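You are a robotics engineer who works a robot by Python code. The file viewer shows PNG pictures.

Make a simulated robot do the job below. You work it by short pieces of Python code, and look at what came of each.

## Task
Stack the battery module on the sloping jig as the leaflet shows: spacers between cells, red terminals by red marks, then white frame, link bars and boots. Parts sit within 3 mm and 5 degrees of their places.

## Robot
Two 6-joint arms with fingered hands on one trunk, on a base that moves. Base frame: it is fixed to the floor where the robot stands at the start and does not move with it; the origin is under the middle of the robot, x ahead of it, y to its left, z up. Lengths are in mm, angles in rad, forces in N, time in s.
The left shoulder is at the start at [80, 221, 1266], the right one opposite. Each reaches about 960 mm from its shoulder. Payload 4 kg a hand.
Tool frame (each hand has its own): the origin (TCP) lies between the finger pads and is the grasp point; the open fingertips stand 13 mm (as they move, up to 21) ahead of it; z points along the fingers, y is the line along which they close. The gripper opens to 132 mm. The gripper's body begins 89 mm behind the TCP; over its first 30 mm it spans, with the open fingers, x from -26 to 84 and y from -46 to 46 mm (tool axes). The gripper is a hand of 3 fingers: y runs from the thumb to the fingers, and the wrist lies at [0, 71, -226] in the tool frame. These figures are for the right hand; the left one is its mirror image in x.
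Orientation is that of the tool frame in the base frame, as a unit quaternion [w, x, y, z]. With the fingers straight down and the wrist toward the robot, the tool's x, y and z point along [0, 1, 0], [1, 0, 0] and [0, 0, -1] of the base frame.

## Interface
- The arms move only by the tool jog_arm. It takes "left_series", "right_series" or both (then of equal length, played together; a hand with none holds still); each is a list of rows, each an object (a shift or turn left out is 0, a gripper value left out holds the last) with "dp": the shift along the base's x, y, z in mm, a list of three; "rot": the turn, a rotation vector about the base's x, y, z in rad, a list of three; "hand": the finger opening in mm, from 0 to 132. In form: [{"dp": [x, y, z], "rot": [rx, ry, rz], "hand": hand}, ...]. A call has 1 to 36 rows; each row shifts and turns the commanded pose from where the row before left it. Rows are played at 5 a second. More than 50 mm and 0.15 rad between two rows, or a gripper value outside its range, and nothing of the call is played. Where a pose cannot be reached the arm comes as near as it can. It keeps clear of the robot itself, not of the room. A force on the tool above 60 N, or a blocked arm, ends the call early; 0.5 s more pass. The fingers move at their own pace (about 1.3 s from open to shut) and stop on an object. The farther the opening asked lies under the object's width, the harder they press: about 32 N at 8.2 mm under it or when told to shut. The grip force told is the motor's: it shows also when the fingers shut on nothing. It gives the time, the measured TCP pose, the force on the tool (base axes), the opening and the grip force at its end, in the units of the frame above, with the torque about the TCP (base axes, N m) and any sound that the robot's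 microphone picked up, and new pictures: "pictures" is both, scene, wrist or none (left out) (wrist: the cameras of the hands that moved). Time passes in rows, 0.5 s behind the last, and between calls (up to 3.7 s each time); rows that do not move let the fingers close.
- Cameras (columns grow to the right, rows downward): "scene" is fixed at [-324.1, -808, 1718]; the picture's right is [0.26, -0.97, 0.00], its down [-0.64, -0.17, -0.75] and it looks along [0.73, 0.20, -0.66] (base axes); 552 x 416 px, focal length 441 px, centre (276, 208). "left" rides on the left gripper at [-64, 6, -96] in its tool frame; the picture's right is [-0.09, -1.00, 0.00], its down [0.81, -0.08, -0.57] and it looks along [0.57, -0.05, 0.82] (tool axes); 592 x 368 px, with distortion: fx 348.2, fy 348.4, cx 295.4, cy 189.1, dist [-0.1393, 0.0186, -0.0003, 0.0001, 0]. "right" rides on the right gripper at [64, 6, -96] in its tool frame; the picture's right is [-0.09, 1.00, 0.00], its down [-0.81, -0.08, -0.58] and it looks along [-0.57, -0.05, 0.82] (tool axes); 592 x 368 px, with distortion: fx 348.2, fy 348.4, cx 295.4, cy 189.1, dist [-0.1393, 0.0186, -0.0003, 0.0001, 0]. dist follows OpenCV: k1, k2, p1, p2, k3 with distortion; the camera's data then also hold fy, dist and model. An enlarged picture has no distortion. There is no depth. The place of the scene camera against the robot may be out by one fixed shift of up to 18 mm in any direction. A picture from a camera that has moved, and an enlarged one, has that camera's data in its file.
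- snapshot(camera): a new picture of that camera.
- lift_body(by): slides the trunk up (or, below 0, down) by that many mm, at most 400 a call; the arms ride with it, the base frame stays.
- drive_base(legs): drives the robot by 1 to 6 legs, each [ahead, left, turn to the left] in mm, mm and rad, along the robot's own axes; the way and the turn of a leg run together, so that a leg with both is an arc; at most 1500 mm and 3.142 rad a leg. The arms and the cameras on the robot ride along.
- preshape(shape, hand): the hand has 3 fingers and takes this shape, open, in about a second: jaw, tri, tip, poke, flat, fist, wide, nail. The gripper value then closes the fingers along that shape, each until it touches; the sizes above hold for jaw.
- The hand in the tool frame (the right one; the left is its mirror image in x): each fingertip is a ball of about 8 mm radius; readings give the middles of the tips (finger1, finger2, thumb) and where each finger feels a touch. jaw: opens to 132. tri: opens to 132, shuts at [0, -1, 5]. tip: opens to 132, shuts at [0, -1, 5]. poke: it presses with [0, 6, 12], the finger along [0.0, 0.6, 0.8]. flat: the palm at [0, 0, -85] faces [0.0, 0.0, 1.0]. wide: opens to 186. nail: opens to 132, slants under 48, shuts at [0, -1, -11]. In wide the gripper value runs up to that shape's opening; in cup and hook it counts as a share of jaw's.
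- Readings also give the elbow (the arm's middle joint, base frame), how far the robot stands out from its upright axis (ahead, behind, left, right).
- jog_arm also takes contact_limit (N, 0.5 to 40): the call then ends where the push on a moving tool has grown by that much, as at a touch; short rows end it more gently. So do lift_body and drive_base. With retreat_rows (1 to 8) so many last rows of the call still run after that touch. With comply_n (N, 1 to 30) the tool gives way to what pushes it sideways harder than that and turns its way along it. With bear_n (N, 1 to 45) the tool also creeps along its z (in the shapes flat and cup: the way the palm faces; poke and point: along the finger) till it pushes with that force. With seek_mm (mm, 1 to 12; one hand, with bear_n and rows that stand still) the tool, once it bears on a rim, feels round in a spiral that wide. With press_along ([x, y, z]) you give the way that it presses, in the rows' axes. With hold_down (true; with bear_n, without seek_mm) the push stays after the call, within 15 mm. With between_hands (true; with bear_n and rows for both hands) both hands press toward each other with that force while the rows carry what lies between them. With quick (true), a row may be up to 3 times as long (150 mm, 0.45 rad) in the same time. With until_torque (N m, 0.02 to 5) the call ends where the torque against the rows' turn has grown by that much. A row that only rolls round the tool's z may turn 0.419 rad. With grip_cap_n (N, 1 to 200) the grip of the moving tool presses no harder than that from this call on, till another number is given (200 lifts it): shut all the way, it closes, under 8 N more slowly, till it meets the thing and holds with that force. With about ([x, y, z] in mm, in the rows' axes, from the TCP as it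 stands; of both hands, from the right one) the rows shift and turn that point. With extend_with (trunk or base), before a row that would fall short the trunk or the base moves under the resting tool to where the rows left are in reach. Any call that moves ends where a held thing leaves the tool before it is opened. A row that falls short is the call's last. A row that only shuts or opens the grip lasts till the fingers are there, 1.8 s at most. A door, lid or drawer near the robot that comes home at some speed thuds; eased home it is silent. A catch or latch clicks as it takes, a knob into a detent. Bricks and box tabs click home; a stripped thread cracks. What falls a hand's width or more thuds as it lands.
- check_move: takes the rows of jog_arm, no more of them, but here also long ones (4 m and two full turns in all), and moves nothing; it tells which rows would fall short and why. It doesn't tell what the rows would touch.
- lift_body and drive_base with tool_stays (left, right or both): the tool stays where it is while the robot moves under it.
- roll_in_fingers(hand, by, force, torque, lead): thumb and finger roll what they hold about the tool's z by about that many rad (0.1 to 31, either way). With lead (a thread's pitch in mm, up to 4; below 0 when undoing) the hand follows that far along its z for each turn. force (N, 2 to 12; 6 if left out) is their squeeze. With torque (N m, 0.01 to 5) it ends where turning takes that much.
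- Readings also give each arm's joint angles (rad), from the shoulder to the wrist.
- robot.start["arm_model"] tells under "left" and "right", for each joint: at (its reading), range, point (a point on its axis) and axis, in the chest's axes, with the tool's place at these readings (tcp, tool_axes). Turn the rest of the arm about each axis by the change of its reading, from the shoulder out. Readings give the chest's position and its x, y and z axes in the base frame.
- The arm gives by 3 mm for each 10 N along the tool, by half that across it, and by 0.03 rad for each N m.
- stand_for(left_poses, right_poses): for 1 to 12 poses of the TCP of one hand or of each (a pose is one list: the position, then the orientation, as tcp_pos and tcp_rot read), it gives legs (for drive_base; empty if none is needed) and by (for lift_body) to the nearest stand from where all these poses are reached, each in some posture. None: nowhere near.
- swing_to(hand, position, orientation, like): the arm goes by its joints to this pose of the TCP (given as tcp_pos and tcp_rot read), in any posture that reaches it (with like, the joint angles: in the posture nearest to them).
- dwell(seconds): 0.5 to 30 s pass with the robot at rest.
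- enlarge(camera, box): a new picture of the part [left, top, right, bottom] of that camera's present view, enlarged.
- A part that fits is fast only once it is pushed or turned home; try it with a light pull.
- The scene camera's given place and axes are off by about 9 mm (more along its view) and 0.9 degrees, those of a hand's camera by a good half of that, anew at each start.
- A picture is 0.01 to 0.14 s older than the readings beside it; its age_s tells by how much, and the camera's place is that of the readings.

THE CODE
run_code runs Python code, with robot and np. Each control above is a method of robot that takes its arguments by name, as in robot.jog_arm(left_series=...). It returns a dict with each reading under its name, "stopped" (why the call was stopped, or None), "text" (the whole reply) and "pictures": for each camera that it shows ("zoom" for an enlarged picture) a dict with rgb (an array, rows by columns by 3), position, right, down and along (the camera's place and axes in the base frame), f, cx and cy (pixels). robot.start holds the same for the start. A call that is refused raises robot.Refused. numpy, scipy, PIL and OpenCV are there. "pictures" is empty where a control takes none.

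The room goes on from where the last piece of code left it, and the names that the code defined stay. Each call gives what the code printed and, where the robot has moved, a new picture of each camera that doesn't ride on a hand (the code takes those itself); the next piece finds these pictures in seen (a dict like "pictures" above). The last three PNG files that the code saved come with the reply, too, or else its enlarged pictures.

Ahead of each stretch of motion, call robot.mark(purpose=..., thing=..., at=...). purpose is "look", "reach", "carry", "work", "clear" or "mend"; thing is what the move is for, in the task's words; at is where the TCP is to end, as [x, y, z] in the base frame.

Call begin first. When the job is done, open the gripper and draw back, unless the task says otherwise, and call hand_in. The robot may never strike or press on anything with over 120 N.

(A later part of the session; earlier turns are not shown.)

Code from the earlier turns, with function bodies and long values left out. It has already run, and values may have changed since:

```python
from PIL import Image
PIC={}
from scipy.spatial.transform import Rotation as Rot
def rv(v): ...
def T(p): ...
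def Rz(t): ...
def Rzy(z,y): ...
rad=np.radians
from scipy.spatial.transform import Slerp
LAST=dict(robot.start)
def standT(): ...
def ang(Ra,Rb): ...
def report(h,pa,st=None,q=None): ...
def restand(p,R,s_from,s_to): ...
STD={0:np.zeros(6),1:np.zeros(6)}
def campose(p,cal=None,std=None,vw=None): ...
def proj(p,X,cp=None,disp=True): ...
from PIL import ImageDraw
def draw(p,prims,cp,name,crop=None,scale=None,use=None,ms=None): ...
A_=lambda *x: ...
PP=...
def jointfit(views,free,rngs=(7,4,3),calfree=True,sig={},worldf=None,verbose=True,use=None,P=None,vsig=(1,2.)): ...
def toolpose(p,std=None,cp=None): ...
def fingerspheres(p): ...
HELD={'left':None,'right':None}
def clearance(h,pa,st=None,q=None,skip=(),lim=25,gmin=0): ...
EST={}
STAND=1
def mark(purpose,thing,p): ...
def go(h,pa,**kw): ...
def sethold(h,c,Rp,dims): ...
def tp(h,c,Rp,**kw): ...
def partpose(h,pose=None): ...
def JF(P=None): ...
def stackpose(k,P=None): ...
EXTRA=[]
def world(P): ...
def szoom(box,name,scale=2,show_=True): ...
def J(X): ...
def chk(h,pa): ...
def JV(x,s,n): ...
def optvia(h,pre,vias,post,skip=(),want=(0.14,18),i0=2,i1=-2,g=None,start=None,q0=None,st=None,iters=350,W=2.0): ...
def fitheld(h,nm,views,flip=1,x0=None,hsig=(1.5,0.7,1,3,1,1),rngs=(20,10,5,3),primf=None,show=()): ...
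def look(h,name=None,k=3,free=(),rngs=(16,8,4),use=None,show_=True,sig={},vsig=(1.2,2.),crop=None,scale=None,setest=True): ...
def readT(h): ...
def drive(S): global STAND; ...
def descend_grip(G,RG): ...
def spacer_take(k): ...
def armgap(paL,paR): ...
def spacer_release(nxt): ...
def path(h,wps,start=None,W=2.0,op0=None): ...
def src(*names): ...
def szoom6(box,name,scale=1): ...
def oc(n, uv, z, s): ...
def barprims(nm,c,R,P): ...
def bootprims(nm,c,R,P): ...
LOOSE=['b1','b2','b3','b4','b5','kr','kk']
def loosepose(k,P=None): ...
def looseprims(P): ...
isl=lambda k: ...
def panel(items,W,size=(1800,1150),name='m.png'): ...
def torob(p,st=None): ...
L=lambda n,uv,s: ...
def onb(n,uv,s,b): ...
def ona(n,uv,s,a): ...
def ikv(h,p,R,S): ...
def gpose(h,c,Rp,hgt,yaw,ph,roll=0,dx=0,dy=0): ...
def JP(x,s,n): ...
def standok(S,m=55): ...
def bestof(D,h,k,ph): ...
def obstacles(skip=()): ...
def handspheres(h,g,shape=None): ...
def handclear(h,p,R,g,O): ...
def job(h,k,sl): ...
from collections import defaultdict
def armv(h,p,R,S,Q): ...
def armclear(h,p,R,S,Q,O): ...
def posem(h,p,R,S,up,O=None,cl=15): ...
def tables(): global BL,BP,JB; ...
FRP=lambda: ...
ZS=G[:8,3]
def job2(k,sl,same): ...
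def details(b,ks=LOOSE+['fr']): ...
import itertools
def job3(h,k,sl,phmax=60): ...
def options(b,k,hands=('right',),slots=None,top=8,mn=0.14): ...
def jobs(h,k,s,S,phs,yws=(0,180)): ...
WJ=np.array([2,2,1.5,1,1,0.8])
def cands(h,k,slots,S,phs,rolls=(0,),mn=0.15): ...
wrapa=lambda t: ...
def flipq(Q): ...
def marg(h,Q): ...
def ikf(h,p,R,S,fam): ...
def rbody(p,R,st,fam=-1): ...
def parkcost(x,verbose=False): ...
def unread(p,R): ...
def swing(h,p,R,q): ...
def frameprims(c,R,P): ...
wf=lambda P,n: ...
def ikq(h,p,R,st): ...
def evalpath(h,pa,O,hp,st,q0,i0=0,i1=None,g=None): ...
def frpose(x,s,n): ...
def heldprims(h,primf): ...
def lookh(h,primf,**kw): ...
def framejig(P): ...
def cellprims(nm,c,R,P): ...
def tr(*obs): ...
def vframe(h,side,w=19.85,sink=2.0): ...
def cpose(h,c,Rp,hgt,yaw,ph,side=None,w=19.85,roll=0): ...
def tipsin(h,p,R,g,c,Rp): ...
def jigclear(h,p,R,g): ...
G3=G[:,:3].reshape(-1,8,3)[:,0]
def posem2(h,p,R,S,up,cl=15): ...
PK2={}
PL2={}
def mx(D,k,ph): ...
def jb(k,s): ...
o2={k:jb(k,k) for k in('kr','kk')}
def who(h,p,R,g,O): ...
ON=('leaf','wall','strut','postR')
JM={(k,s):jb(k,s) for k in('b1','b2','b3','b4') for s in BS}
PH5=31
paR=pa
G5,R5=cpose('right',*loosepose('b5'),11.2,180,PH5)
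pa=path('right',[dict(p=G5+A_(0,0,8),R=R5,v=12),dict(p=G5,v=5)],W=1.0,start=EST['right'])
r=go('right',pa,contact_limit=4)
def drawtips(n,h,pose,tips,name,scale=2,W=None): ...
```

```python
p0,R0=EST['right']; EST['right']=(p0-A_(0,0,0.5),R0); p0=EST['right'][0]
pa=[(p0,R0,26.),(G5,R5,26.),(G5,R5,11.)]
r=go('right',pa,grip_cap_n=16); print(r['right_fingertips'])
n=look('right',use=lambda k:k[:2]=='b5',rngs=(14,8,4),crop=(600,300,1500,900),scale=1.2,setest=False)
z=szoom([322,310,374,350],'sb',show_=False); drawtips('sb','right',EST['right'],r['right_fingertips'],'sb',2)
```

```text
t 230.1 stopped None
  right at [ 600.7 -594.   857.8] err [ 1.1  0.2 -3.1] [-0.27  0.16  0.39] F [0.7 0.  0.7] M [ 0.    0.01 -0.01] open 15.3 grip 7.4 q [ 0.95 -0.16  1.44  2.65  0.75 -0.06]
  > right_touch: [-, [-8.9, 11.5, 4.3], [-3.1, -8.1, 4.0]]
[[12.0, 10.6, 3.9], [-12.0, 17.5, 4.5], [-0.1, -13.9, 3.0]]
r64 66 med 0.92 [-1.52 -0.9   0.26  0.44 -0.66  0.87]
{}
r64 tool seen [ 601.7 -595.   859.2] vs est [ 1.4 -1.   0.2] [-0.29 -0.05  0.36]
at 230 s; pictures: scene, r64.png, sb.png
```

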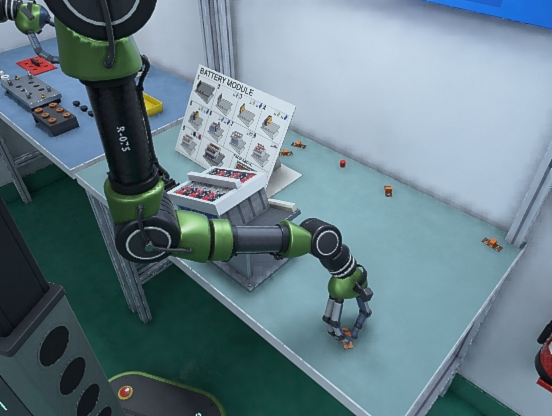

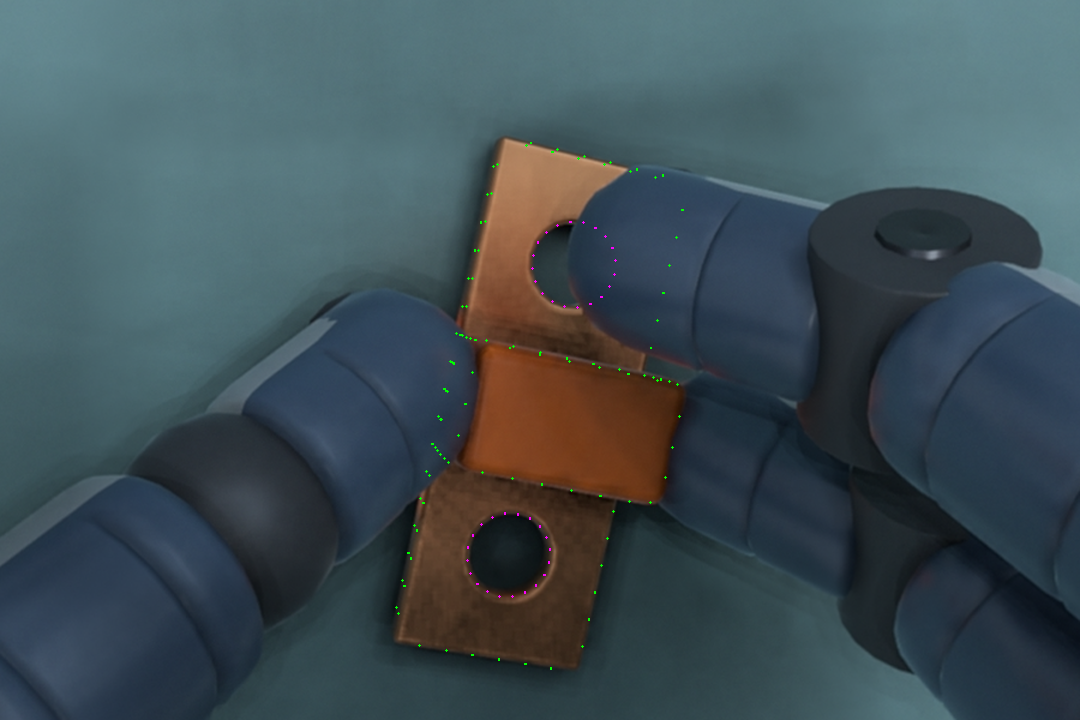

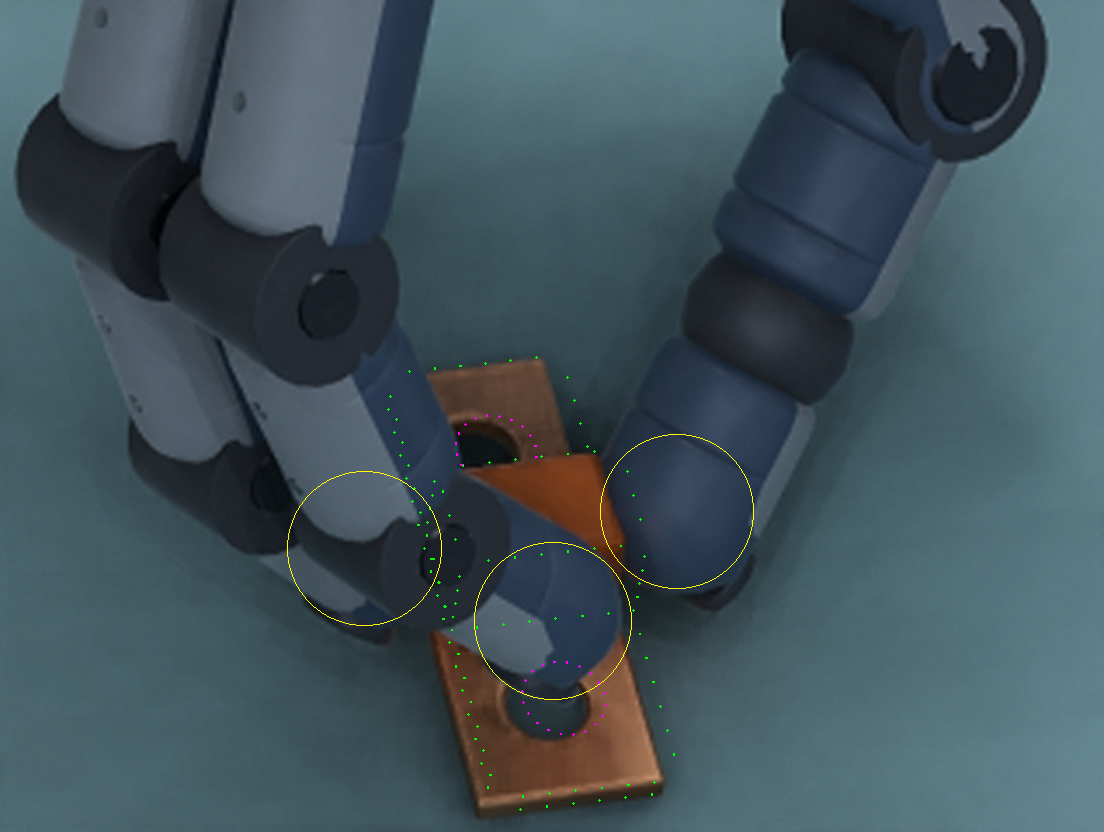

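```python
BD=(20.,52.,15.)
def takehold(h,k,n,dims):
    est=EST[h]; EST[h]=toolpose(PIC[n]); sethold(h,*loosepose(k),dims); EST[h]=est; LOOSE.remove(k)
takehold('right','b5','r64',BD)
CELLS=['c3','c5','c4','c1','c6','c2']
def stud(i,row,n=93.):
    k=CELLS[i]; c,R=stackpose(k,PP); return c+R@A_(row*PP['w_x'],0,n)
SL={'F1':(0,1),'F2':(2,1),'F3':(4,1),'N1':(1,-1),'N2':(3,-1)}
def slotpose(s,n,flip=None):
    O,RJ=JF()
    if s[0]=='k': return stud(0 if s=='kr' else 5,-1,n),RJ
    i,row=SL[s]; a,b=stud(i,row,n),stud(i+1,row,n); y=(a-b)/np.linalg.norm(a-b); return (a+b)/2,Rzy(RJ[:,2],y)
def tps(h,s,n,yaw=0,**kw):
    c,R=slotpose(s,n); return tp(h,c,R@Rz(rad(yaw)),**kw)
p0,R0=EST['right']; end=tps('right','N2',113,v=12); print(np.degrees(ang(R0,end['R'])))
sl=Slerp([0,1],Rot.from_matrix([R0,end['R']]))
pa=optvia('right',[dict(p=p0+A_(0,0,10),v=9),dict(p=p0+A_(0,5,40),v=28)],[dict(p=A_(630,-440,1040),R=sl(0.4).as_matrix()),dict(p=A_(610,-270,1100),R=sl(0.8).as_matrix())],[tps('right','N2',130,v=25),end],want=(0.14,25),i0=4,i1=-4,iters=200,start=EST['right'])
report('right',pa); clearance('right',pa,lim=20); print(chk('right',pa)); paR=pa
for x in pa: print(x[0].round(),end=' ')
```

```text
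44.19184445404301
opt (np.float64(0.14108954729889756), np.float64(25.467450272116572)) [[ 9. 16.  6.  1.  2. -4.]
 [ 1.  5. 19.  4.  1. -0.]]
right rows 21 unreach 0 min margin 0.14 at 17 [-0.6   0.02  1.78  2.28  1.87  0.23] min q4 1.44 max dq 0.15 elbow z 1200 end [-0.66  0.08  1.6   2.28  1.83  0.32]
  hand clear {'c1_sk': (16.4, 21.0, 15), 'c6_sr': (17.4, 21.0, 15), 'fr_s-1': (19.5, 21.0, 15), 'fr_h': (11.3, 21.0, 35), 'table': (1.0, 0.0, 15)}
  part clear {'c4_sr': (19.0, 21.0), 'c1_sk': (12.3, 21.0), 'c6_sr': (12.3, 21.0), 'c2_sk': (19.0, 21.0), 'table': (-0.3, 0.0)}
every row is in reach
[ 600. -594.  859.] [ 600. -594.  861.] [ 600. -593.  872.] [ 602. -585.  894.] [ 606. -564.  921.] [ 613. -534.  948.] [ 620. -503.  976.] [ 627. -472. 1003.] [ 634. -441. 1030.] [ 635. -407. 1053.] [ 629. -370. 1071.] [ 623. -332. 1088.] [ 617. -295. 1105.] [ 611. -263. 1113.] [ 607. -238. 1107.] [ 604. -215. 1097.] [ 601. -192. 1087.] [ 598. -170. 1077.] [ 595. -149. 1067.] [ 593. -139. 1057.] [ 593. -139. 1049.] [ 593. -140. 1046.]
at 230 s; pictures: scene
```

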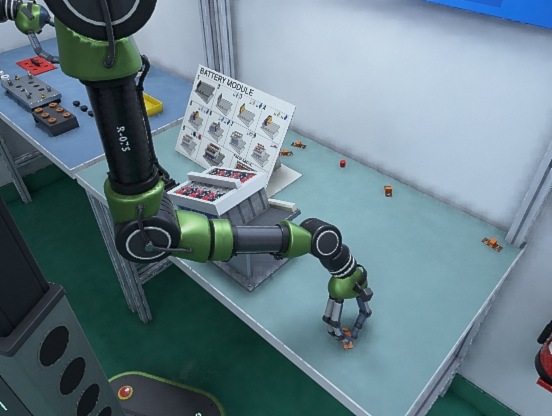

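```python
e=tps('right','N2',111); pa=paR[:-1]+[(e['p']+JV(0,0,1.5),e['R'],11.),(e['p'],e['R'],11.)]
mark('carry','link bar',pa[-1][0]); r=go('right',pa)
def fingerspheres_now(p): return fingerspheres(p)
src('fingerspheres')
def measure_bar(k,s,box=[170,150,250,215],scene=True,primf=None,rngs=(16,10,6,3),hsig=(1.5,1.5,0.7,3,2,2),crop=(520,250,1500,1000),cells=None):
    primf=primf or (lambda c,R,P:barprims(k,c,R,P))
    free=[] if cells is None else sum([[CELLS[i]+'_x',CELLS[i]+'_s'] for i in cells],[])
    n=lookh('right',primf,use=lambda q:q[0]=='c' and '_' in q and q.split('_')[1][0] in 'wgu',free=free,sig={f:0.25 for f in free},rngs=(20,10,5,3)); vs=[n]
    if scene: szoom(box,'sa',show_=False); vs.append('sa')
    fitheld('right',k,vs,primf=primf,hsig=hsig,rngs=rngs)
    c,R=partpose('right'); c0,R0=slotpose(s,93.); d=(c-c0)@R0; rr=Rot.from_matrix(R0.T@R).as_rotvec()
    if abs(rr[2])>2: rr=Rot.from_matrix(R0.T@R@Rz(np.pi)).as_rotvec()
    print('OFF slot: x %.2f s %.2f height %.2f'%(d[0],-d[1],d[2]),'rot',np.degrees(rr).round(2))
    W={**{q:v for q,v in world(PP).items() if not(q[0] in'cse' and '_' not in q)},**primf(c,R,PP)}
    draw(PIC[n],W,campose(PIC[n]),n,crop,1.25)
    if scene: draw(PIC['sa'],{**world(PP),**primf(c,R,PP)},campose(PIC['sa']),'sa',scale=2)
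    return n
n=measure_bar('b5','N2')
```

```text
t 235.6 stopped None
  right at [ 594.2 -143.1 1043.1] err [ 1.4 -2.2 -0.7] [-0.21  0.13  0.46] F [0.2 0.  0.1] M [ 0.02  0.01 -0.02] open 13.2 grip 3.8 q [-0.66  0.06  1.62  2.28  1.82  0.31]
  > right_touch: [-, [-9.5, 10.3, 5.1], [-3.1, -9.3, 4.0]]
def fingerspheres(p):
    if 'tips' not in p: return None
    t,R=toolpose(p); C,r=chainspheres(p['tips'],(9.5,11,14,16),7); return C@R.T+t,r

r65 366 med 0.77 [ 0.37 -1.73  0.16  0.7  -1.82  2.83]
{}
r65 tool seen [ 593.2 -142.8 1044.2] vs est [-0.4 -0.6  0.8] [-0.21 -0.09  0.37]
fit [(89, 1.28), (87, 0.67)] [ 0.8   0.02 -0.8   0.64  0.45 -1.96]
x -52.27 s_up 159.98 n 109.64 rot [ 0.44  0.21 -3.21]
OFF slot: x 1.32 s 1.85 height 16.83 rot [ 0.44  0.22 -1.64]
at 236 s; pictures: scene, r65.png, sa.png
```

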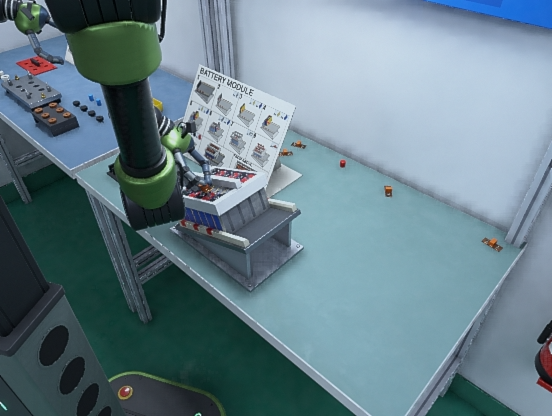

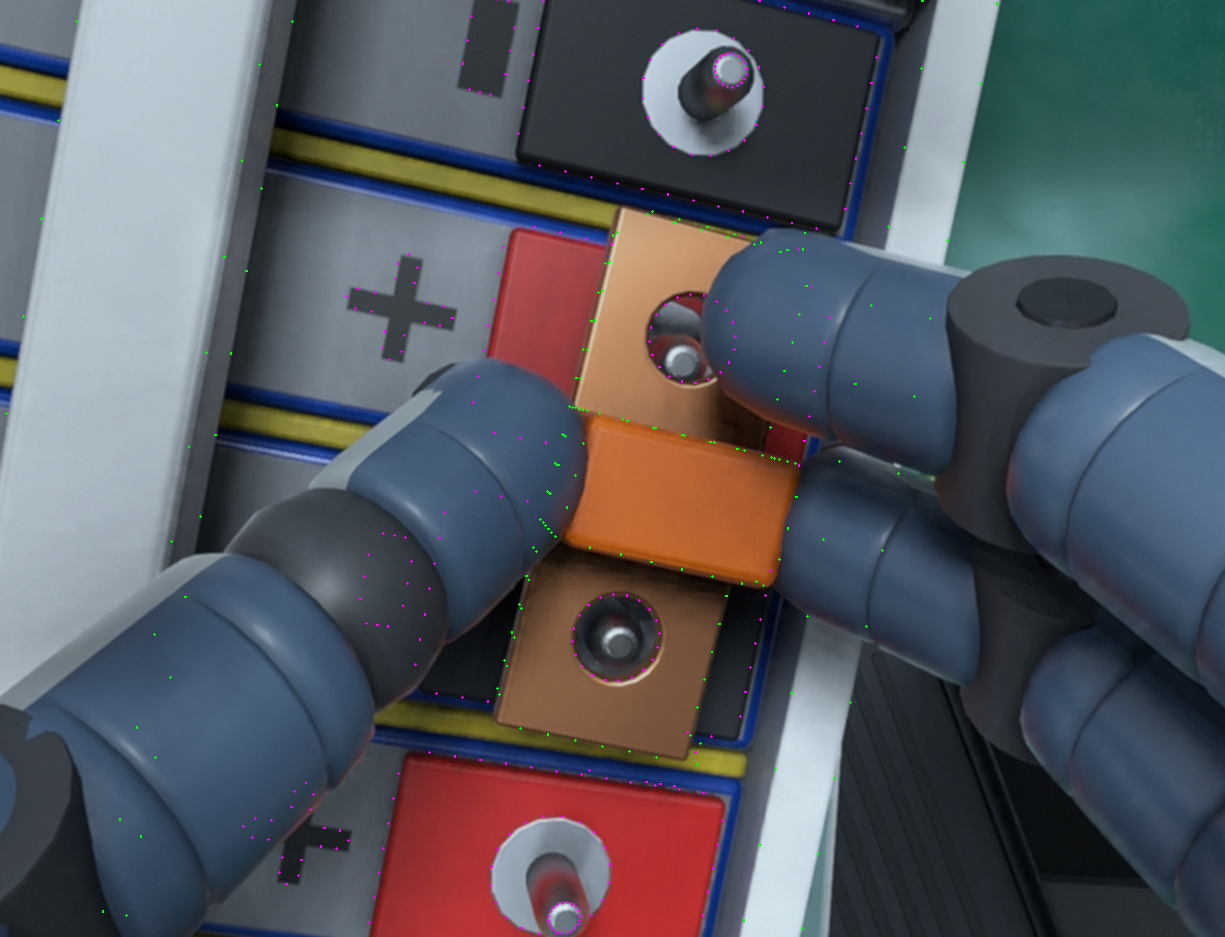

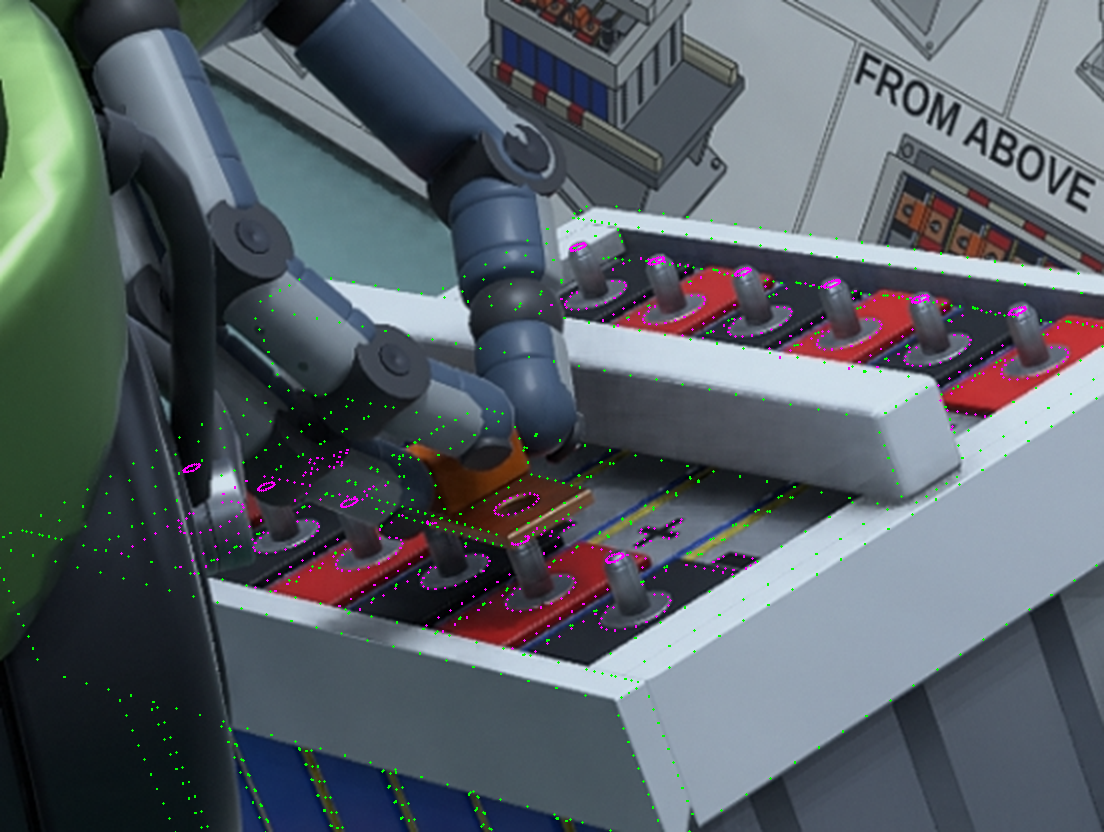

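```python
print(LAST['right_fingertips'])
pa=path('right',[tps('right','N2',107.5,v=3,w=0.02),tps('right','N2',101,v=3.5),tps('right','N2',92.2,v=3.5)],W=0.8,start=EST['right']); report('right',pa)
r=go('right',pa,contact_limit=3); print(r['right_fingertips'])
n=measure_bar('b5','N2')
```

```text
[[12.6, 12.2, 4.2], [-11.8, 15.8, 4.9], [0.2, -14.8, 4.2]]
right rows 7 unreach 0 min margin 0.19 at 0 [-0.66  0.06  1.61  2.28  1.82  0.31] min q4 1.58 max dq 0.01 elbow z 1203 end [-0.66  0.05  1.58  2.29  1.78  0.33]
t 237.8 stopped stopped in row 7 (right hand): the force on the tool changed by as much as was asked; the commanded pose now lies on the row's line, as far along as the tool got
  right at [ 593.3 -146.5 1026.6] err [ 1.3  0.6 -0.3] [-0.03 -0.06 -0.04] F [-0.8  0.3 -0.3] M [ 0.02  0.   -0.01] open 10.9 grip 5.1 q [-0.67  0.04  1.58  2.29  1.78  0.33]
  > right_touch: [-, [-8.6, 11.0, 5.0], [-2.1, -8.5, 5.0]]
[[11.9, 10.3, 3.5], [-11.8, 15.8, 4.9], [-0.5, -15.5, 4.8]]
r66 305 med 0.89 [ 1.59 -0.57 -1.02  1.82 -1.22  2.26]
{}
r66 tool seen [ 592.4 -146.4 1028.5] vs est [-0.9  0.   1.8] [-0.09  0.1  -0.09]
fit [(84, 0.83), (77, 0.43)] [-0.63 -0.35  0.16  0.67 -0.89  0.62]
x -52.66 s_up 158.32 n 93.74 rot [ 0.53 -0.81 -1.05]
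OFF slot: x -0.10 s 0.20 height 0.99 rot [ 0.54 -0.81  0.52]
at 238 s; pictures: scene, r66.png, sa.png
```

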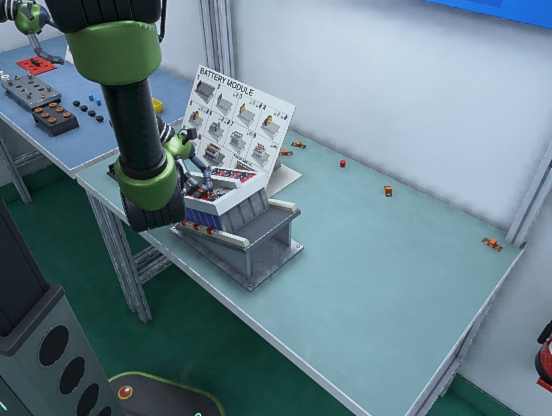

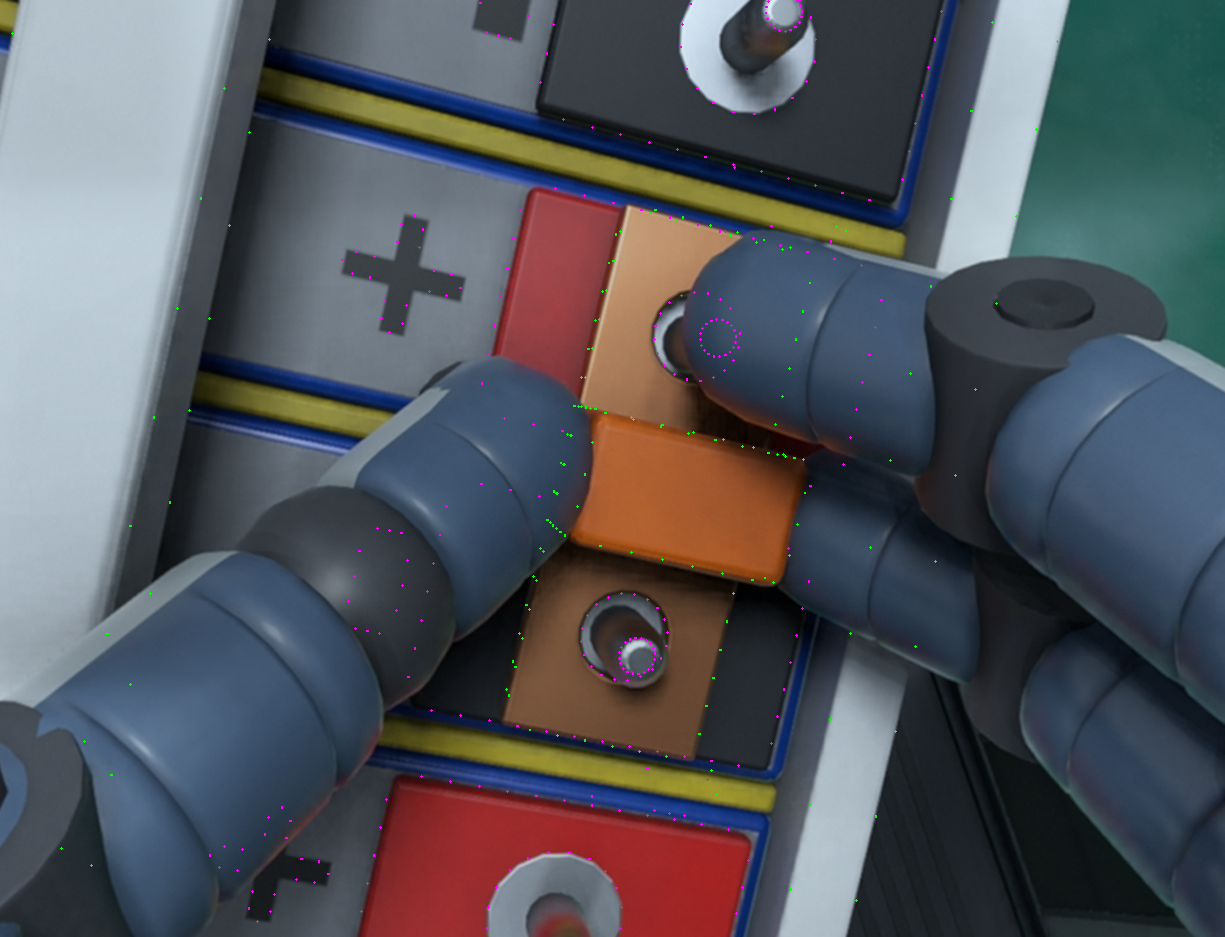

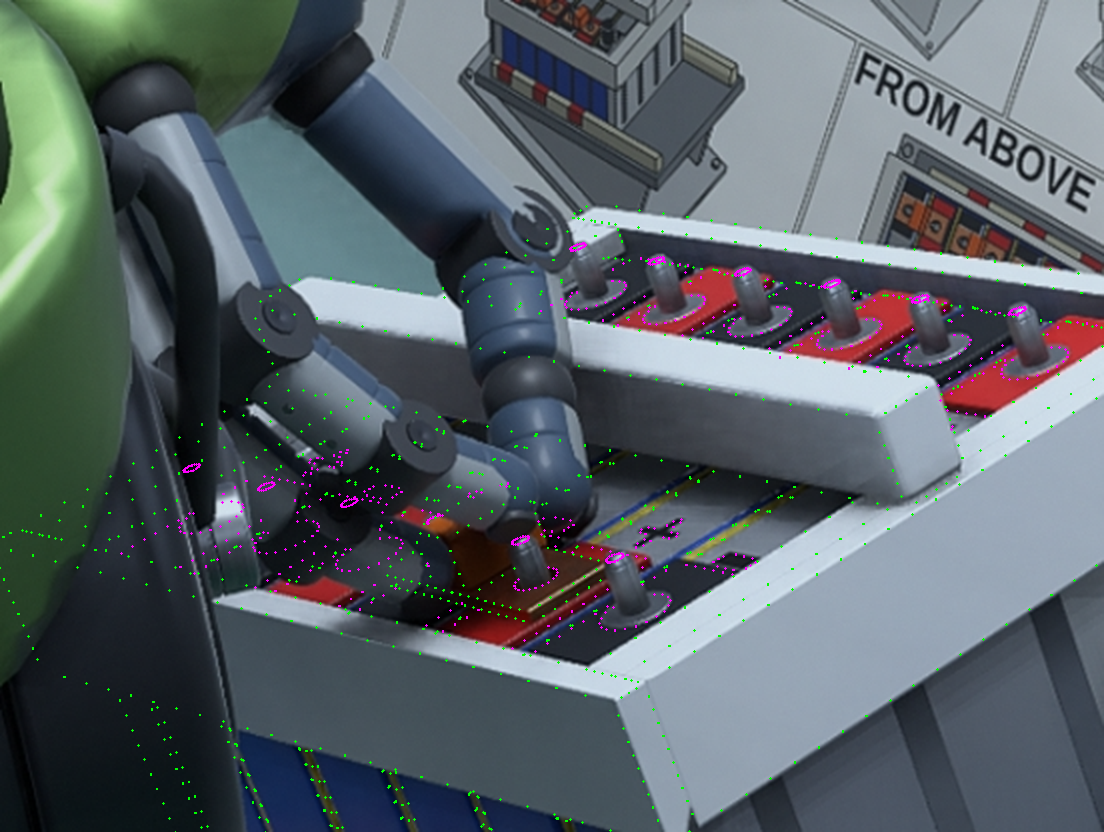

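```python
def opts2(i,k,slots,mn=0.15,top=3):
    sl=slice(8*i,8*i+8); out=[]
    for kk,fams in PK2.items():
        if kk[0]!=k: continue
        for f1,(m1,q1) in enumerate(fams):
            if m1[sl].max()<mn: continue
            for (s,ph,yw),fams2 in PL2.items():
                if s not in slots or ph!=kk[1]: continue
                for f2,(m2,q2) in enumerate(fams2):
                    if m2[sl].max()<mn: continue
                    a=np.where(m1[sl]>=mn)[0]; b=np.where(m2[sl]>=mn)[0]; dz=np.abs(ZS[a][:,None]-ZS[b][None]); j1,j2=np.unravel_index((dz-1e-3*ZS[a][:,None]).argmin(),dz.shape)
                    qa,qb=q1[sl][a[j1]],q2[sl][b[j2]]
                    out.append(dict(c=float(np.abs(qa-qb)@WJ+dz.min()/100+(1.0 if dz.min()>0 else 0)+(1.0 if f1!=f2 else 0)+max(0,28-abs(ph))/8),k=k,pk=kk[1:],s=s,yw=yw,f1=f1,f2=f2,z1=ZS[a[j1]],z2=ZS[b[j2]],qa=qa,qb=qb,zr=(ZS[a].min(),ZS[a].max(),ZS[b].min(),ZS[b].max())))
    out.sort(key=lambda o:o['c']); return out
def pr(o): print('  %.1f'%o['c'],o['k'],o['pk'],o['s'],o['yw'],'fam',o['f1'],o['f2'],'z',int(o['z1']),int(o['z2']),o['qa'].round(1),o['qb'].round(1),[int(x) for x in o['zr']])
iD=np.abs((G3-A_(430,-380,0.55))/[15,25,0.1]).sum(1).argmin()
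for k in('b1','b2','b3','b4','kr','kk'):
    O_=opts2(iD,k,['F1','F2','F3','N1'] if k[0]=='b' else [k]); cnt=defaultdict(int); print(k)
    for o in O_:
        key_=(o['s'],o['f1'],o['f2']); cnt[key_]+=1
        if cnt[key_]<=(1 if k[0]=='b' else 2): pr(o)
```

```text
b1
  8.9 b1 (-30, 180, 5) F1 180 fam 0 0 z 1380 1576 [-0.2  0.7  0.8 -0.1 -0.8 -2.2] [-1.   0.2  1.5 -0.6 -1.7 -1.3] [1300, 1380, 1576, 1576]
  9.9 b1 (-35, 180, 5) F2 180 fam 0 0 z 1380 1576 [-0.2  0.7  0.8  0.  -0.7 -2.3] [-1.   0.   1.8 -0.6 -1.7 -1.3] [1300, 1380, 1576, 1576]
  15.8 b1 (-35, 180, 5) F1 180 fam 0 1 z 1380 1540 [-0.2  0.7  0.8  0.  -0.7 -2.3] [-1.   0.2  1.7  2.5  1.8  1.8] [1300, 1380, 1540, 1576]
  16.7 b1 (-35, 180, 5) F2 180 fam 0 1 z 1380 1576 [-0.2  0.7  0.8  0.  -0.7 -2.3] [-1.   0.   1.8  2.5  1.7  1.8] [1300, 1380, 1576, 1576]
b2
  9.8 b2 (-30, 180) F1 180 fam 0 0 z 1300 1576 [-0.2  0.7  1.   0.3 -1.2 -2.8] [-1.   0.2  1.5 -0.6 -1.7 -1.3] [1300, 1300, 1576, 1576]
  10.9 b2 (-35, 180) F2 180 fam 0 0 z 1300 1576 [-0.2  0.8  1.   0.4 -1.1 -2.8] [-1.   0.   1.8 -0.6 -1.7 -1.3] [1300, 1300, 1576, 1576]
  12.0 b2 (-40, 180, -4) N1 180 fam 0 0 z 1300 1576 [-0.1  0.8  0.8  0.5 -1.2 -2.8] [-1.2  0.   1.7 -0.6 -1.8 -1. ] [1300, 1300, 1576, 1576]
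  12.1 b2 (-40, 180, -4) F3 180 fam 0 0 z 1300 1576 [-0.1  0.8  0.8  0.5 -1.2 -2.8] [-0.9 -0.2  2.  -0.6 -1.7 -1.3] [1300, 1300, 1576, 1576]
  13.9 b2 (-35, 180) F1 180 fam 1 0 z 1380 1540 [-0.2  0.8  0.6 -2.7  0.9  0.2] [-1.   0.2  1.7 -0.6 -1.8 -1.3] [1380, 1380, 1540, 1576]
  14.3 b2 (-40, 180) F1 180 fam 1 1 z 1340 1500 [-0.1  0.8  0.8 -2.6  1.   0.2] [-1.   0.1  1.8  2.5  1.8  1.8] [1300, 1340, 1500, 1576]
  14.7 b2 (-35, 180) F2 180 fam 1 0 z 1380 1576 [-0.2  0.8  0.6 -2.7  0.9  0.2] [-1.   0.   1.8 -0.6 -1.7 -1.3] [1380, 1380, 1576, 1576]
  15.1 b2 (-40, 180) F2 180 fam 1 1 z 1340 1540 [-0.1  0.8  0.8 -2.6  1.   0.2] [-1.  -0.   1.9  2.5  1.8  1.8] [1300, 1340, 1540, 1576]
  15.2 b2 (-40, 180) N1 180 fam 1 0 z 1340 1576 [-0.1  0.8  0.8 -2.6  1.   0.2] [-1.2  0.   1.7 -0.6 -1.8 -1. ] [1300, 1340, 1576, 1576]
  15.8 b2 (-40, 180) F3 180 fam 1 0 z 1340 1576 [-0.1  0.8  0.8 -2.6  1.   0.2] [-0.9 -0.2  2.  -0.6 -1.7 -1.3] [1300, 1340, 1576, 1576]
  15.8 b2 (-40, 180) N1 180 fam 1 1 z 1340 1576 [-0.1  0.8  0.8 -2.6  1.   0.2] [-1.2  0.   1.7  2.5  1.8  2.1] [1300, 1340, 1576, 1576]
  15.9 b2 (-40, 180) F3 180 fam 1 1 z 1340 1576 [-0.1  0.8  0.8 -2.6  1.   0.2] [-0.9 -0.2  2.   2.5  1.7  1.8] [1300, 1340, 1576, 1576]
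  16.9 b2 (-30, 180) F1 180 fam 0 1 z 1300 1576 [-0.2  0.7  1.   0.3 -1.2 -2.8] [-1.   0.2  1.5  2.5  1.7  1.8] [1300, 1300, 1576, 1576]
  17.8 b2 (-35, 180) F2 180 fam 0 1 z 1300 1576 [-0.2  0.8  1.   0.4 -1.1 -2.8] [-1.   0.   1.8  2.5  1.7  1.8] [1300, 1300, 1576, 1576]
  18.8 b2 (-40, 180, -4) N1 180 fam 0 1 z 1300 1576 [-0.1  0.8  0.8  0.5 -1.2 -2.8] [-1.2  0.   1.7  2.5  1.8  2.1] [1300, 1300, 1576, 1576]
  18.9 b2 (-40, 180, -4) F3 180 fam 0 1 z 1300 1576 [-0.1  0.8  0.8  0.5 -1.2 -2.8] [-0.9 -0.2  2.   2.5  1.7  1.8] [1300, 1300, 1576, 1576]
b3
  4.1 b3 (-30, 180) F1 180 fam 1 1 z 1576 1576 [0.2 0.2 1.1 2.5 0.9 2.1] [-1.   0.2  1.5  2.5  1.7  1.8] [1300, 1576, 1576, 1576]
  4.1 b3 (-30, 180) F1 180 fam 0 0 z 1576 1576 [ 0.2  0.2  1.1 -0.7 -0.9 -1. ] [-1.   0.2  1.5 -0.6 -1.7 -1.3] [1300, 1576, 1576, 1576]
  4.8 b3 (-35, 180) F2 180 fam 0 0 z 1576 1576 [ 0.2  0.1  1.1 -0.7 -0.9 -1. ] [-1.   0.   1.8 -0.6 -1.7 -1.3] [1300, 1576, 1576, 1576]
  4.8 b3 (-35, 180) F2 180 fam 1 1 z 1576 1576 [0.2 0.1 1.1 2.5 0.9 2.2] [-1.   0.   1.8  2.5  1.7  1.8] [1300, 1576, 1576, 1576]
  5.1 b3 (-40, 180) N1 180 fam 0 0 z 1576 1576 [ 0.2  0.1  1.1 -0.7 -0.8 -0.9] [-1.2  0.   1.7 -0.6 -1.8 -1. ] [1300, 1576, 1576, 1576]
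  5.1 b3 (-40, 180) N1 180 fam 1 1 z 1576 1576 [0.2 0.1 1.1 2.4 0.8 2.2] [-1.2  0.   1.7  2.5  1.8  2.1] [1300, 1576, 1576, 1576]
  5.6 b3 (-40, 180) F3 180 fam 0 0 z 1576 1576 [ 0.2  0.1  1.1 -0.7 -0.8 -0.9] [-0.9 -0.2  2.  -0.6 -1.7 -1.3] [1300, 1576, 1576, 1576]
  5.6 b3 (-40, 180) F3 180 fam 1 1 z 1576 1576 [0.2 0.1 1.1 2.4 0.8 2.2] [-0.9 -0.2  2.   2.5  1.7  1.8] [1300, 1576, 1576, 1576]
  10.6 b3 (-14, 180) F1 0 fam 0 1 z 1576 1576 [ 0.2  0.3  0.9 -0.7 -1.2 -1.1] [-0.8  0.7  0.7 -2.6  1.8 -1.3] [1340, 1576, 1576, 1576]
  10.6 b3 (-14, 180) F1 0 fam 1 0 z 1576 1576 [0.2 0.3 0.9 2.5 1.2 2. ] [-0.8  0.7  0.7  0.5 -1.8  1.9] [1340, 1576, 1576, 1576]
  12.5 b3 (-40, 180) F2 180 fam 0 1 z 1576 1576 [ 0.2  0.1  1.1 -0.7 -0.8 -0.9] [-1.  -0.   1.8  2.5  1.7  1.9] [1300, 1576, 1540, 1576]
  13.0 b3 (-40, 180) F2 180 fam 1 0 z 1576 1576 [0.2 0.1 1.1 2.4 0.8 2.2] [-1.  -0.   1.8 -0.6 -1.7 -1.3] [1300, 1576, 1540, 1576]
  13.0 b3 (-40, 180) N1 180 fam 0 1 z 1576 1576 [ 0.2  0.1  1.1 -0.7 -0.8 -0.9] [-1.2  0.   1.7  2.5  1.8  2.1] [1300, 1576, 1576, 1576]
  13.1 b3 (-40, 180) N1 180 fam 1 0 z 1576 1576 [0.2 0.1 1.1 2.4 0.8 2.2] [-1.2  0.   1.7 -0.6 -1.8 -1. ] [1300, 1576, 1576, 1576]
  13.1 b3 (-40, 180) F3 180 fam 0 1 z 1576 1576 [ 0.2  0.1  1.1 -0.7 -0.8 -0.9] [-0.9 -0.2  2.   2.5  1.7  1.8] [1300, 1576, 1576, 1576]
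  13.6 b3 (-40, 180) F3 180 fam 1 0 z 1576 1576 [0.2 0.1 1.1 2.4 0.8 2.2] [-0.9 -0.2  2.  -0.6 -1.7 -1.3] [1300, 1576, 1576, 1576]
b4
  9.3 b4 (40, 180, 5) N1 0 fam 0 0 z 1460 1576 [ 0.7  0.1  1.4 -0.5 -0.9  2.8] [-0.9  0.   1.7  0.6 -1.7  1.1] [1300, 1460, 1576, 1576]
  10.8 b4 (40, 180, 5) N1 0 fam 1 0 z 1576 1576 [ 0.7  0.3  0.9  2.4  0.5 -0. ] [-0.9  0.   1.7  0.6 -1.7  1.1] [1460, 1576, 1576, 1576]
  12.7 b4 (40, 180, 5) N1 0 fam 1 1 z 1576 1576 [ 0.7  0.3  0.9  2.4  0.5 -0. ] [-0.9  0.   1.7 -2.5  1.7 -2. ] [1460, 1576, 1576, 1576]
  15.5 b4 (40, 180, 5) N1 0 fam 0 1 z 1460 1576 [ 0.7  0.1  1.4 -0.5 -0.9  2.8] [-0.9  0.   1.7 -2.5  1.7 -2. ] [1300, 1460, 1576, 1576]
kr
  4.3 kr (30, 225) kr 270 fam 0 0 z 1500 1500 [-0.2  0.5  0.8 -0.3 -0.7  2.7] [-1.2  0.4  1.4 -0.2 -1.6  2.8] [1300, 1500, 1460, 1576]
  4.5 kr (30, 270) kr 345 fam 0 0 z 1540 1540 [-0.   0.4  0.8  0.6 -0.8  1.3] [-1.   0.2  1.6  0.5 -1.7  1.5] [1300, 1540, 1540, 1576]
  4.5 kr (30, 270) kr 345 fam 1 1 z 1540 1540 [-0.   0.4  0.8 -2.6  0.8 -1.8] [-1.   0.2  1.6 -2.6  1.7 -1.6] [1500, 1540, 1540, 1576]
  4.8 kr (50, 300) kr 15 fam 1 1 z 1540 1540 [ 0.1  0.3  0.9 -2.2  0.9 -2.8] [-0.8  0.1  1.6 -2.4  1.8 -2.4] [1300, 1540, 1540, 1576]
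  7.0 kr (-40, 135) kr 300 fam 0 1 z 1576 1576 [-0.1  0.4  0.6 -0.9 -0.8 -0.6] [-0.8  0.7  0.6 -2.5  1.4 -0.2] [1300, 1576, 1460, 1576]
  7.4 kr (-40, 120) kr 300 fam 0 1 z 1540 1540 [-0.2  0.4  0.8 -0.8 -1.1 -0.4] [-0.8  0.6  0.8 -2.5  1.5 -0.1] [1300, 1540, 1460, 1576]
  7.7 kr (-30, 120) kr 315 fam 1 0 z 1540 1540 [-0.2  0.5  0.6  2.4  1.2  2.6] [-0.9  0.6  0.8  0.6 -1.6  2.8] [1300, 1540, 1540, 1576]
  7.9 kr (-30, 135) kr 315 fam 1 0 z 1540 1540 [-0.1  0.5  0.8  2.4  1.   2.3] [-0.9  0.6  0.8  0.6 -1.6  2.8] [1300, 1540, 1540, 1576]
kk
  10.0 kk (60, 345) kk 15 fam 0 0 z 1300 1576 [-0.2  0.8  0.7  0.9 -1.4  0.1] [-0.7 -0.3  2.1  0.8 -1.8  0.6] [1300, 1300, 1576, 1576]
  10.4 kk (60, 345) kk 0 fam 0 0 z 1300 1500 [-0.2  0.8  0.7  0.9 -1.4  0.1] [-0.9 -0.4  2.4  0.7 -1.7  1. ] [1300, 1300, 1500, 1576]
  14.6 kk (60, 345) kk 255 fam 0 1 z 1300 1576 [-0.2  0.8  0.7  0.9 -1.4  0.1] [-1.5  0.2  1.4  2.4  1.8 -0.2] [1300, 1300, 1576, 1576]
  15.1 kk (60, 345) kk 270 fam 0 1 z 1300 1500 [-0.2  0.8  0.7  0.9 -1.4  0.1] [-1.6  0.1  1.8  2.4  1.8 -0.5] [1300, 1300, 1500, 1576]
at 238 s; pictures: none, as the robot has not moved
```

```python
m_all=np.max([np.min([JM[k,s] for k,s in zip(LOOSE,perm)]+list(o2.values()),0) for perm in itertools.permutations(['F1','F2','F3','N1'])],0)
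cand=np.where(m_all>0.135)[0]; print(len(cand)); res=[]
for i in cand:
    C={}
    for k in('b1','b2','b3','b4','kr','kk'):
        for o in opts2(i,k,['F1','F2','F3','N1'] if k[0]=='b' else [k],mn=0.135):
            o['c']+=max(0,abs(o['pk'][0])-32)/(5 if k[0]=='b' else 15)
            if (k,o['s']) not in C or o['c']<C[k,o['s']]['c']: C[k,o['s']]=o
    for perm in itertools.permutations(['F1','F2','F3','N1']):
        ks=list(zip(LOOSE,perm))+[('kr','kr'),('kk','kk')]
        if all(x in C for x in ks): res.append((sum(C[x]['c'] for x in ks),i,[C[x] for x in ks]))
res.sort(key=lambda x:x[0]); seen_=set()
for c,i,os_ in res:
    if i in seen_: continue
    seen_.add(i); print('%.1f'%c,G3[i],m_all[i].round(2))
    if len(seen_)<=4:
        for o in os_: pr(o)
    if len(seen_)>12: break
```

```text
95
52.2 [ 430.   -380.      0.55] 0.21
  8.9 b1 (-30, 180, 5) F1 180 fam 0 0 z 1380 1576 [-0.2  0.7  0.8 -0.1 -0.8 -2.2] [-1.   0.2  1.5 -0.6 -1.7 -1.3] [1300, 1380, 1576, 1576]
  12.1 b2 (-35, 180) F3 180 fam 0 0 z 1300 1576 [-0.2  0.8  1.   0.4 -1.1 -2.8] [-0.9 -0.1  2.  -0.6 -1.8 -1.4] [1300, 1300, 1576, 1576]
  5.4 b3 (-35, 180) F2 180 fam 0 0 z 1576 1576 [ 0.2  0.1  1.1 -0.7 -0.9 -1. ] [-1.   0.   1.8 -0.6 -1.7 -1.3] [1300, 1576, 1576, 1576]
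  9.8 b4 (35, 180, 5) N1 0 fam 0 0 z 1540 1576 [ 0.7  0.2  1.1 -0.4 -0.6  2.8] [-0.9  0.1  1.7  0.6 -1.8  1.2] [1300, 1540, 1576, 1576]
  4.3 kr (30, 225) kr 270 fam 0 0 z 1500 1500 [-0.2  0.5  0.8 -0.3 -0.7  2.7] [-1.2  0.4  1.4 -0.2 -1.6  2.8] [1300, 1500, 1460, 1576]
  11.8 kk (60, 345) kk 15 fam 0 0 z 1300 1576 [-0.2  0.8  0.7  0.9 -1.4  0.1] [-0.7 -0.3  2.1  0.8 -1.8  0.6] [1300, 1300, 1576, 1576]
53.5 [ 415.   -380.      0.55] 0.18
  9.0 b1 (-30, 180, 5) F1 180 fam 0 0 z 1380 1540 [-0.2  0.8  0.7 -0.1 -0.7 -2.2] [-0.9  0.2  1.6 -0.6 -1.8 -1.4] [1300, 1380, 1540, 1576]
  10.7 b2 (-30, 180) F2 180 fam 0 0 z 1300 1576 [-0.2  0.8  0.9  0.3 -1.1 -2.8] [-0.9  0.1  1.7 -0.6 -1.8 -1.4] [1300, 1300, 1576, 1576]
  6.2 b3 (-35, 180) F3 180 fam 0 0 z 1576 1576 [ 0.2  0.2  1.1 -0.7 -0.8 -1. ] [-0.9 -0.1  2.  -0.6 -1.8 -1.4] [1300, 1576, 1576, 1576]
  11.1 b4 (40, 180, 5) N1 0 fam 0 0 z 1460 1576 [ 0.6  0.2  1.3 -0.5 -0.8  2.8] [-0.9  0.   1.7  0.6 -1.8  1.1] [1300, 1460, 1576, 1576]
  4.6 kr (30, 225) kr 270 fam 0 0 z 1500 1500 [-0.2  0.6  0.7 -0.3 -0.7  2.7] [-1.2  0.4  1.4 -0.2 -1.6  2.7] [1300, 1500, 1460, 1576]
  12.1 kk (60, 345) kk 15 fam 0 0 z 1300 1576 [-0.1  0.8  0.6  1.  -1.4  0.1] [-0.6 -0.3  2.1  0.8 -1.8  0.5] [1300, 1300, 1576, 1576]
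53.7 [ 430.   -355.      0.45] 0.19
  8.9 b1 (-30, 180, 5) F1 180 fam 0 0 z 1340 1540 [-0.3  0.7  0.9 -0.1 -0.9 -2.3] [-1.   0.2  1.6 -0.6 -1.8 -1.4] [1300, 1340, 1540, 1576]
  10.7 b2 (-30, 180) F2 180 fam 0 0 z 1300 1576 [-0.3  0.8  1.   0.3 -1.1 -2.8] [-1.   0.   1.8 -0.6 -1.8 -1.4] [1300, 1300, 1576, 1576]
  6.2 b3 (-35, 180) F3 180 fam 1 1 z 1576 1576 [0.1 0.2 1.1 2.5 0.8 2.1] [-1.  -0.1  2.   2.5  1.8  1.7] [1300, 1576, 1576, 1576]
  11.3 b4 (40, 180, 5) N1 0 fam 0 0 z 1500 1576 [ 0.6  0.2  1.2 -0.5 -0.7  2.9] [-1.   0.   1.7  0.6 -1.8  1.1] [1300, 1500, 1576, 1576]
  4.6 kr (30, 225) kr 270 fam 0 0 z 1500 1500 [-0.2  0.5  0.7 -0.2 -0.7  2.7] [-1.3  0.3  1.5 -0.2 -1.6  2.7] [1300, 1500, 1460, 1576]
  12.0 kk (60, 345) kk 15 fam 0 0 z 1300 1576 [-0.2  0.8  0.6  0.9 -1.4  0.1] [-0.7 -0.4  2.1  0.8 -1.8  0.5] [1300, 1300, 1576, 1576]
53.8 [ 400.   -380.      0.65] 0.18
  8.9 b1 (-30, 180, 5) F1 180 fam 0 0 z 1340 1540 [-0.   0.7  0.9 -0.  -0.9 -2.3] [-0.8  0.2  1.6 -0.6 -1.8 -1.4] [1300, 1340, 1540, 1576]
  10.6 b2 (-30, 180) F2 180 fam 0 0 z 1300 1576 [-0.1  0.7  1.   0.3 -1.2 -2.8] [-0.8  0.   1.8 -0.6 -1.8 -1.4] [1300, 1300, 1576, 1576]
  6.3 b3 (-35, 180) F3 180 fam 1 1 z 1576 1576 [0.4 0.2 1.1 2.5 0.8 2.1] [-0.8 -0.2  2.   2.5  1.8  1.7] [1300, 1576, 1576, 1576]
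  11.4 b4 (40, 180, 5) N1 0 fam 0 0 z 1500 1576 [ 0.8  0.2  1.2 -0.5 -0.7  2.8] [-0.8 -0.   1.8  0.6 -1.8  1.1] [1300, 1500, 1576, 1576]
  4.7 kr (30, 225) kr 270 fam 0 0 z 1500 1500 [-0.   0.5  0.8 -0.2 -0.7  2.6] [-1.1  0.3  1.5 -0.2 -1.6  2.7] [1300, 1500, 1460, 1576]
  11.8 kk (60, 345) kk 15 fam 0 0 z 1300 1576 [-0.   0.8  0.7  0.9 -1.4  0.1] [-0.5 -0.4  2.1  0.8 -1.8  0.5] [1300, 1300, 1576, 1576]
54.0 [ 445.   -330.      0.35] 0.18
54.1 [ 385.   -405.      0.75] 0.18
54.2 [ 415.   -355.      0.55] 0.18
54.3 [ 430.   -355.      0.55] 0.2
54.3 [ 415.   -380.      0.65] 0.2
54.5 [ 460.   -330.      0.25] 0.15
54.6 [ 460.   -305.      0.25] 0.17
54.7 [ 430.   -330.      0.45] 0.17
54.8 [ 415.   -355.      0.65] 0.19
at 238 s; pictures: none, as the robot has not moved
```

```python
D2=(420.,-376.,0.56,1576.)
PLACED={}
def placedprims(P):
    d={}
    for k,s in PLACED.items():
        c,R=slotpose(s,93.); d.update((barprims if k[0]=='b' else bootprims)(k,c+R@A_(P.get(k+'_dx',0),-P.get(k+'_ds',0),P.get(k+'_dn',0)),R@rv(rad(A_(P.get(k+'_drx',0),P.get(k+'_dry',0),P.get(k+'_drz',0)))),P))
    return d
EXTRA[:]=[looseprims,framejig,placedprims]
f=lambda p,R,fam,S=D2:(ikf('right',p,R,S,fam)[0][0].round(2).tolist(),float(ikf('right',p,R,S,fam)[1][0].round(2)))
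for ph in(33,35,37,40):
    a=cpose('right',*loosepose('b4'),11.2,180,ph,roll=5); b=cpose('right',*slotpose('N1',93),11.2,0,ph)
    print(ph,f(*a,1),f(a[0]+A_(0,0,25),a[1],1)[1],who('right',*a,24,ON),f(*b,-1),f(b[0]+JV(0,0,20),b[1],-1)[1],jigclear('right',*b,17))
PH4=37; G4,R4=cpose('right',*loosepose('b4'),11.2,180,PH4,roll=5)
APP=G4+A_(-85,55,95); print(f(APP,R4,1))
PA=restand(APP,R4,D2,standT()); print(PA[0])
```

```text
33 ([0.73, 0.27, 0.91, 2.7, 0.49, -0.27], 0.16) 0.09 ('postR', 46, 7) ([-0.9, 0.1, 1.66, 0.63, -1.85, 1.17], 0.15) 0.12 ('fr_s-1', 0.1)
35 ([0.71, 0.27, 0.89, 2.61, 0.49, -0.19], 0.25) 0.17 ('postR', 46, 10) ([-0.9, 0.07, 1.69, 0.63, -1.83, 1.15], 0.18) 0.14 ('fr_s-1', 0.1)
37 ([0.7, 0.28, 0.87, 2.52, 0.49, -0.12], 0.34) 0.25 ('postR', 30, 12) ([-0.9, 0.05, 1.71, 0.63, -1.8, 1.13], 0.21) 0.17 ('fr_s-1', 0.1)
40 ([0.67, 0.3, 0.82, 2.38, 0.5, 0.0], 0.31) 0.37 ('postR', 30, 12) ([-0.89, 0.02, 1.74, 0.63, -1.76, 1.1], 0.25) 0.21 ('fr_s-1', 0.1)
([0.57, -0.08, 1.61, 2.67, 0.88, -0.27], 0.2)
[ 749.02 -513.97  955.95]
at 238 s; pictures: none, as the robot has not moved
```

```python
PH4=36; G4,R4=cpose('right',*loosepose('b4'),11.2,180,PH4,roll=5); APP=G4+A_(-85,55,100); PA=restand(APP,R4,D2,standT())
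HELD['right']=None; PLACED['b5']='N2'
p0,R0=EST['right']; sl=Slerp([0,1],Rot.from_matrix([R0,PA[1]]))
pre=[dict(p=p0+JV(0,0,7),v=6),dict(p=p0+JV(0,2,30),v=20)]
pa=optvia('right',pre,[dict(p=A_(660,-300,1110),R=sl(0.4).as_matrix(),g=26)],[dict(p=PA[0],R=PA[1],v=36)],want=(0.14,25),i0=5,i1=None,iters=120,start=(p0,R0),W=1.5,g=26)
pa=[(p0,R0,11.),(p0+JV(0,0,0.5),R0,22.),(p0+JV(0,0,0.8),R0,22.)]+[(p,R,22. if i<3 else 26.) for i,(p,R,g) in enumerate(pa[1:])]
report('right',pa); clearance('right',pa,lim=12); print(chk('right',pa))
mark('clear','link bar',pa[-1][0]); r=go('right',pa)
szoom([165,145,275,228],'sa',show_=False); draw(PIC['sa'],{k:v for k,v in world(PP).items() if k.startswith('b5')},campose(PIC['sa']),'sa',scale=2)
```

```text
opt (np.float64(0.1643170535928289), np.float64(25.08162993940124)) [[ 9. 61. 15.  0. -3. -0.]]
right rows 19 unreach 0 min margin 0.16 at 19 [ 0.58 -0.08  1.63  2.7   0.89 -0.29] min q4 1.58 max dq 0.11 elbow z 1199 end [ 0.58 -0.08  1.63  2.7   0.89 -0.29]
  hand clear {'c1': (5.6, 0.0, 15), 'c1_tk': (4.1, 0.0, 15), 'c1_sk': (7.9, 0.0, 15), 'c1_gm': (7.2, 1.0, 30), 's4': (5.5, 0.0, 15), 'c6': (5.9, 0.0, 15), 'c6_tr': (4.6, 0.0, 15), 'c6_sr': (4.4, 0.0, 0), 'fr_s-1': (1.8, 1.0, 15), 'fr_h': (-1.6, 1.0, 35), 'b5': (0.9, 0.0, 15), 'b5_g': (-4.6, 0.0, 15)}
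every row is in reach
t 243.3 stopped None
  right at [ 749.  -514.3  960.7] err [-0.  -0.2 -0.2] [0.07 0.01 0.38] F [0.2 0.2 0.1] M [-0.02 -0.02  0.01] open 26.0 grip 0.0 q [ 0.59 -0.09  1.64  2.71  0.88 -0.3 ]
at 243 s; pictures: scene, sa.png
```

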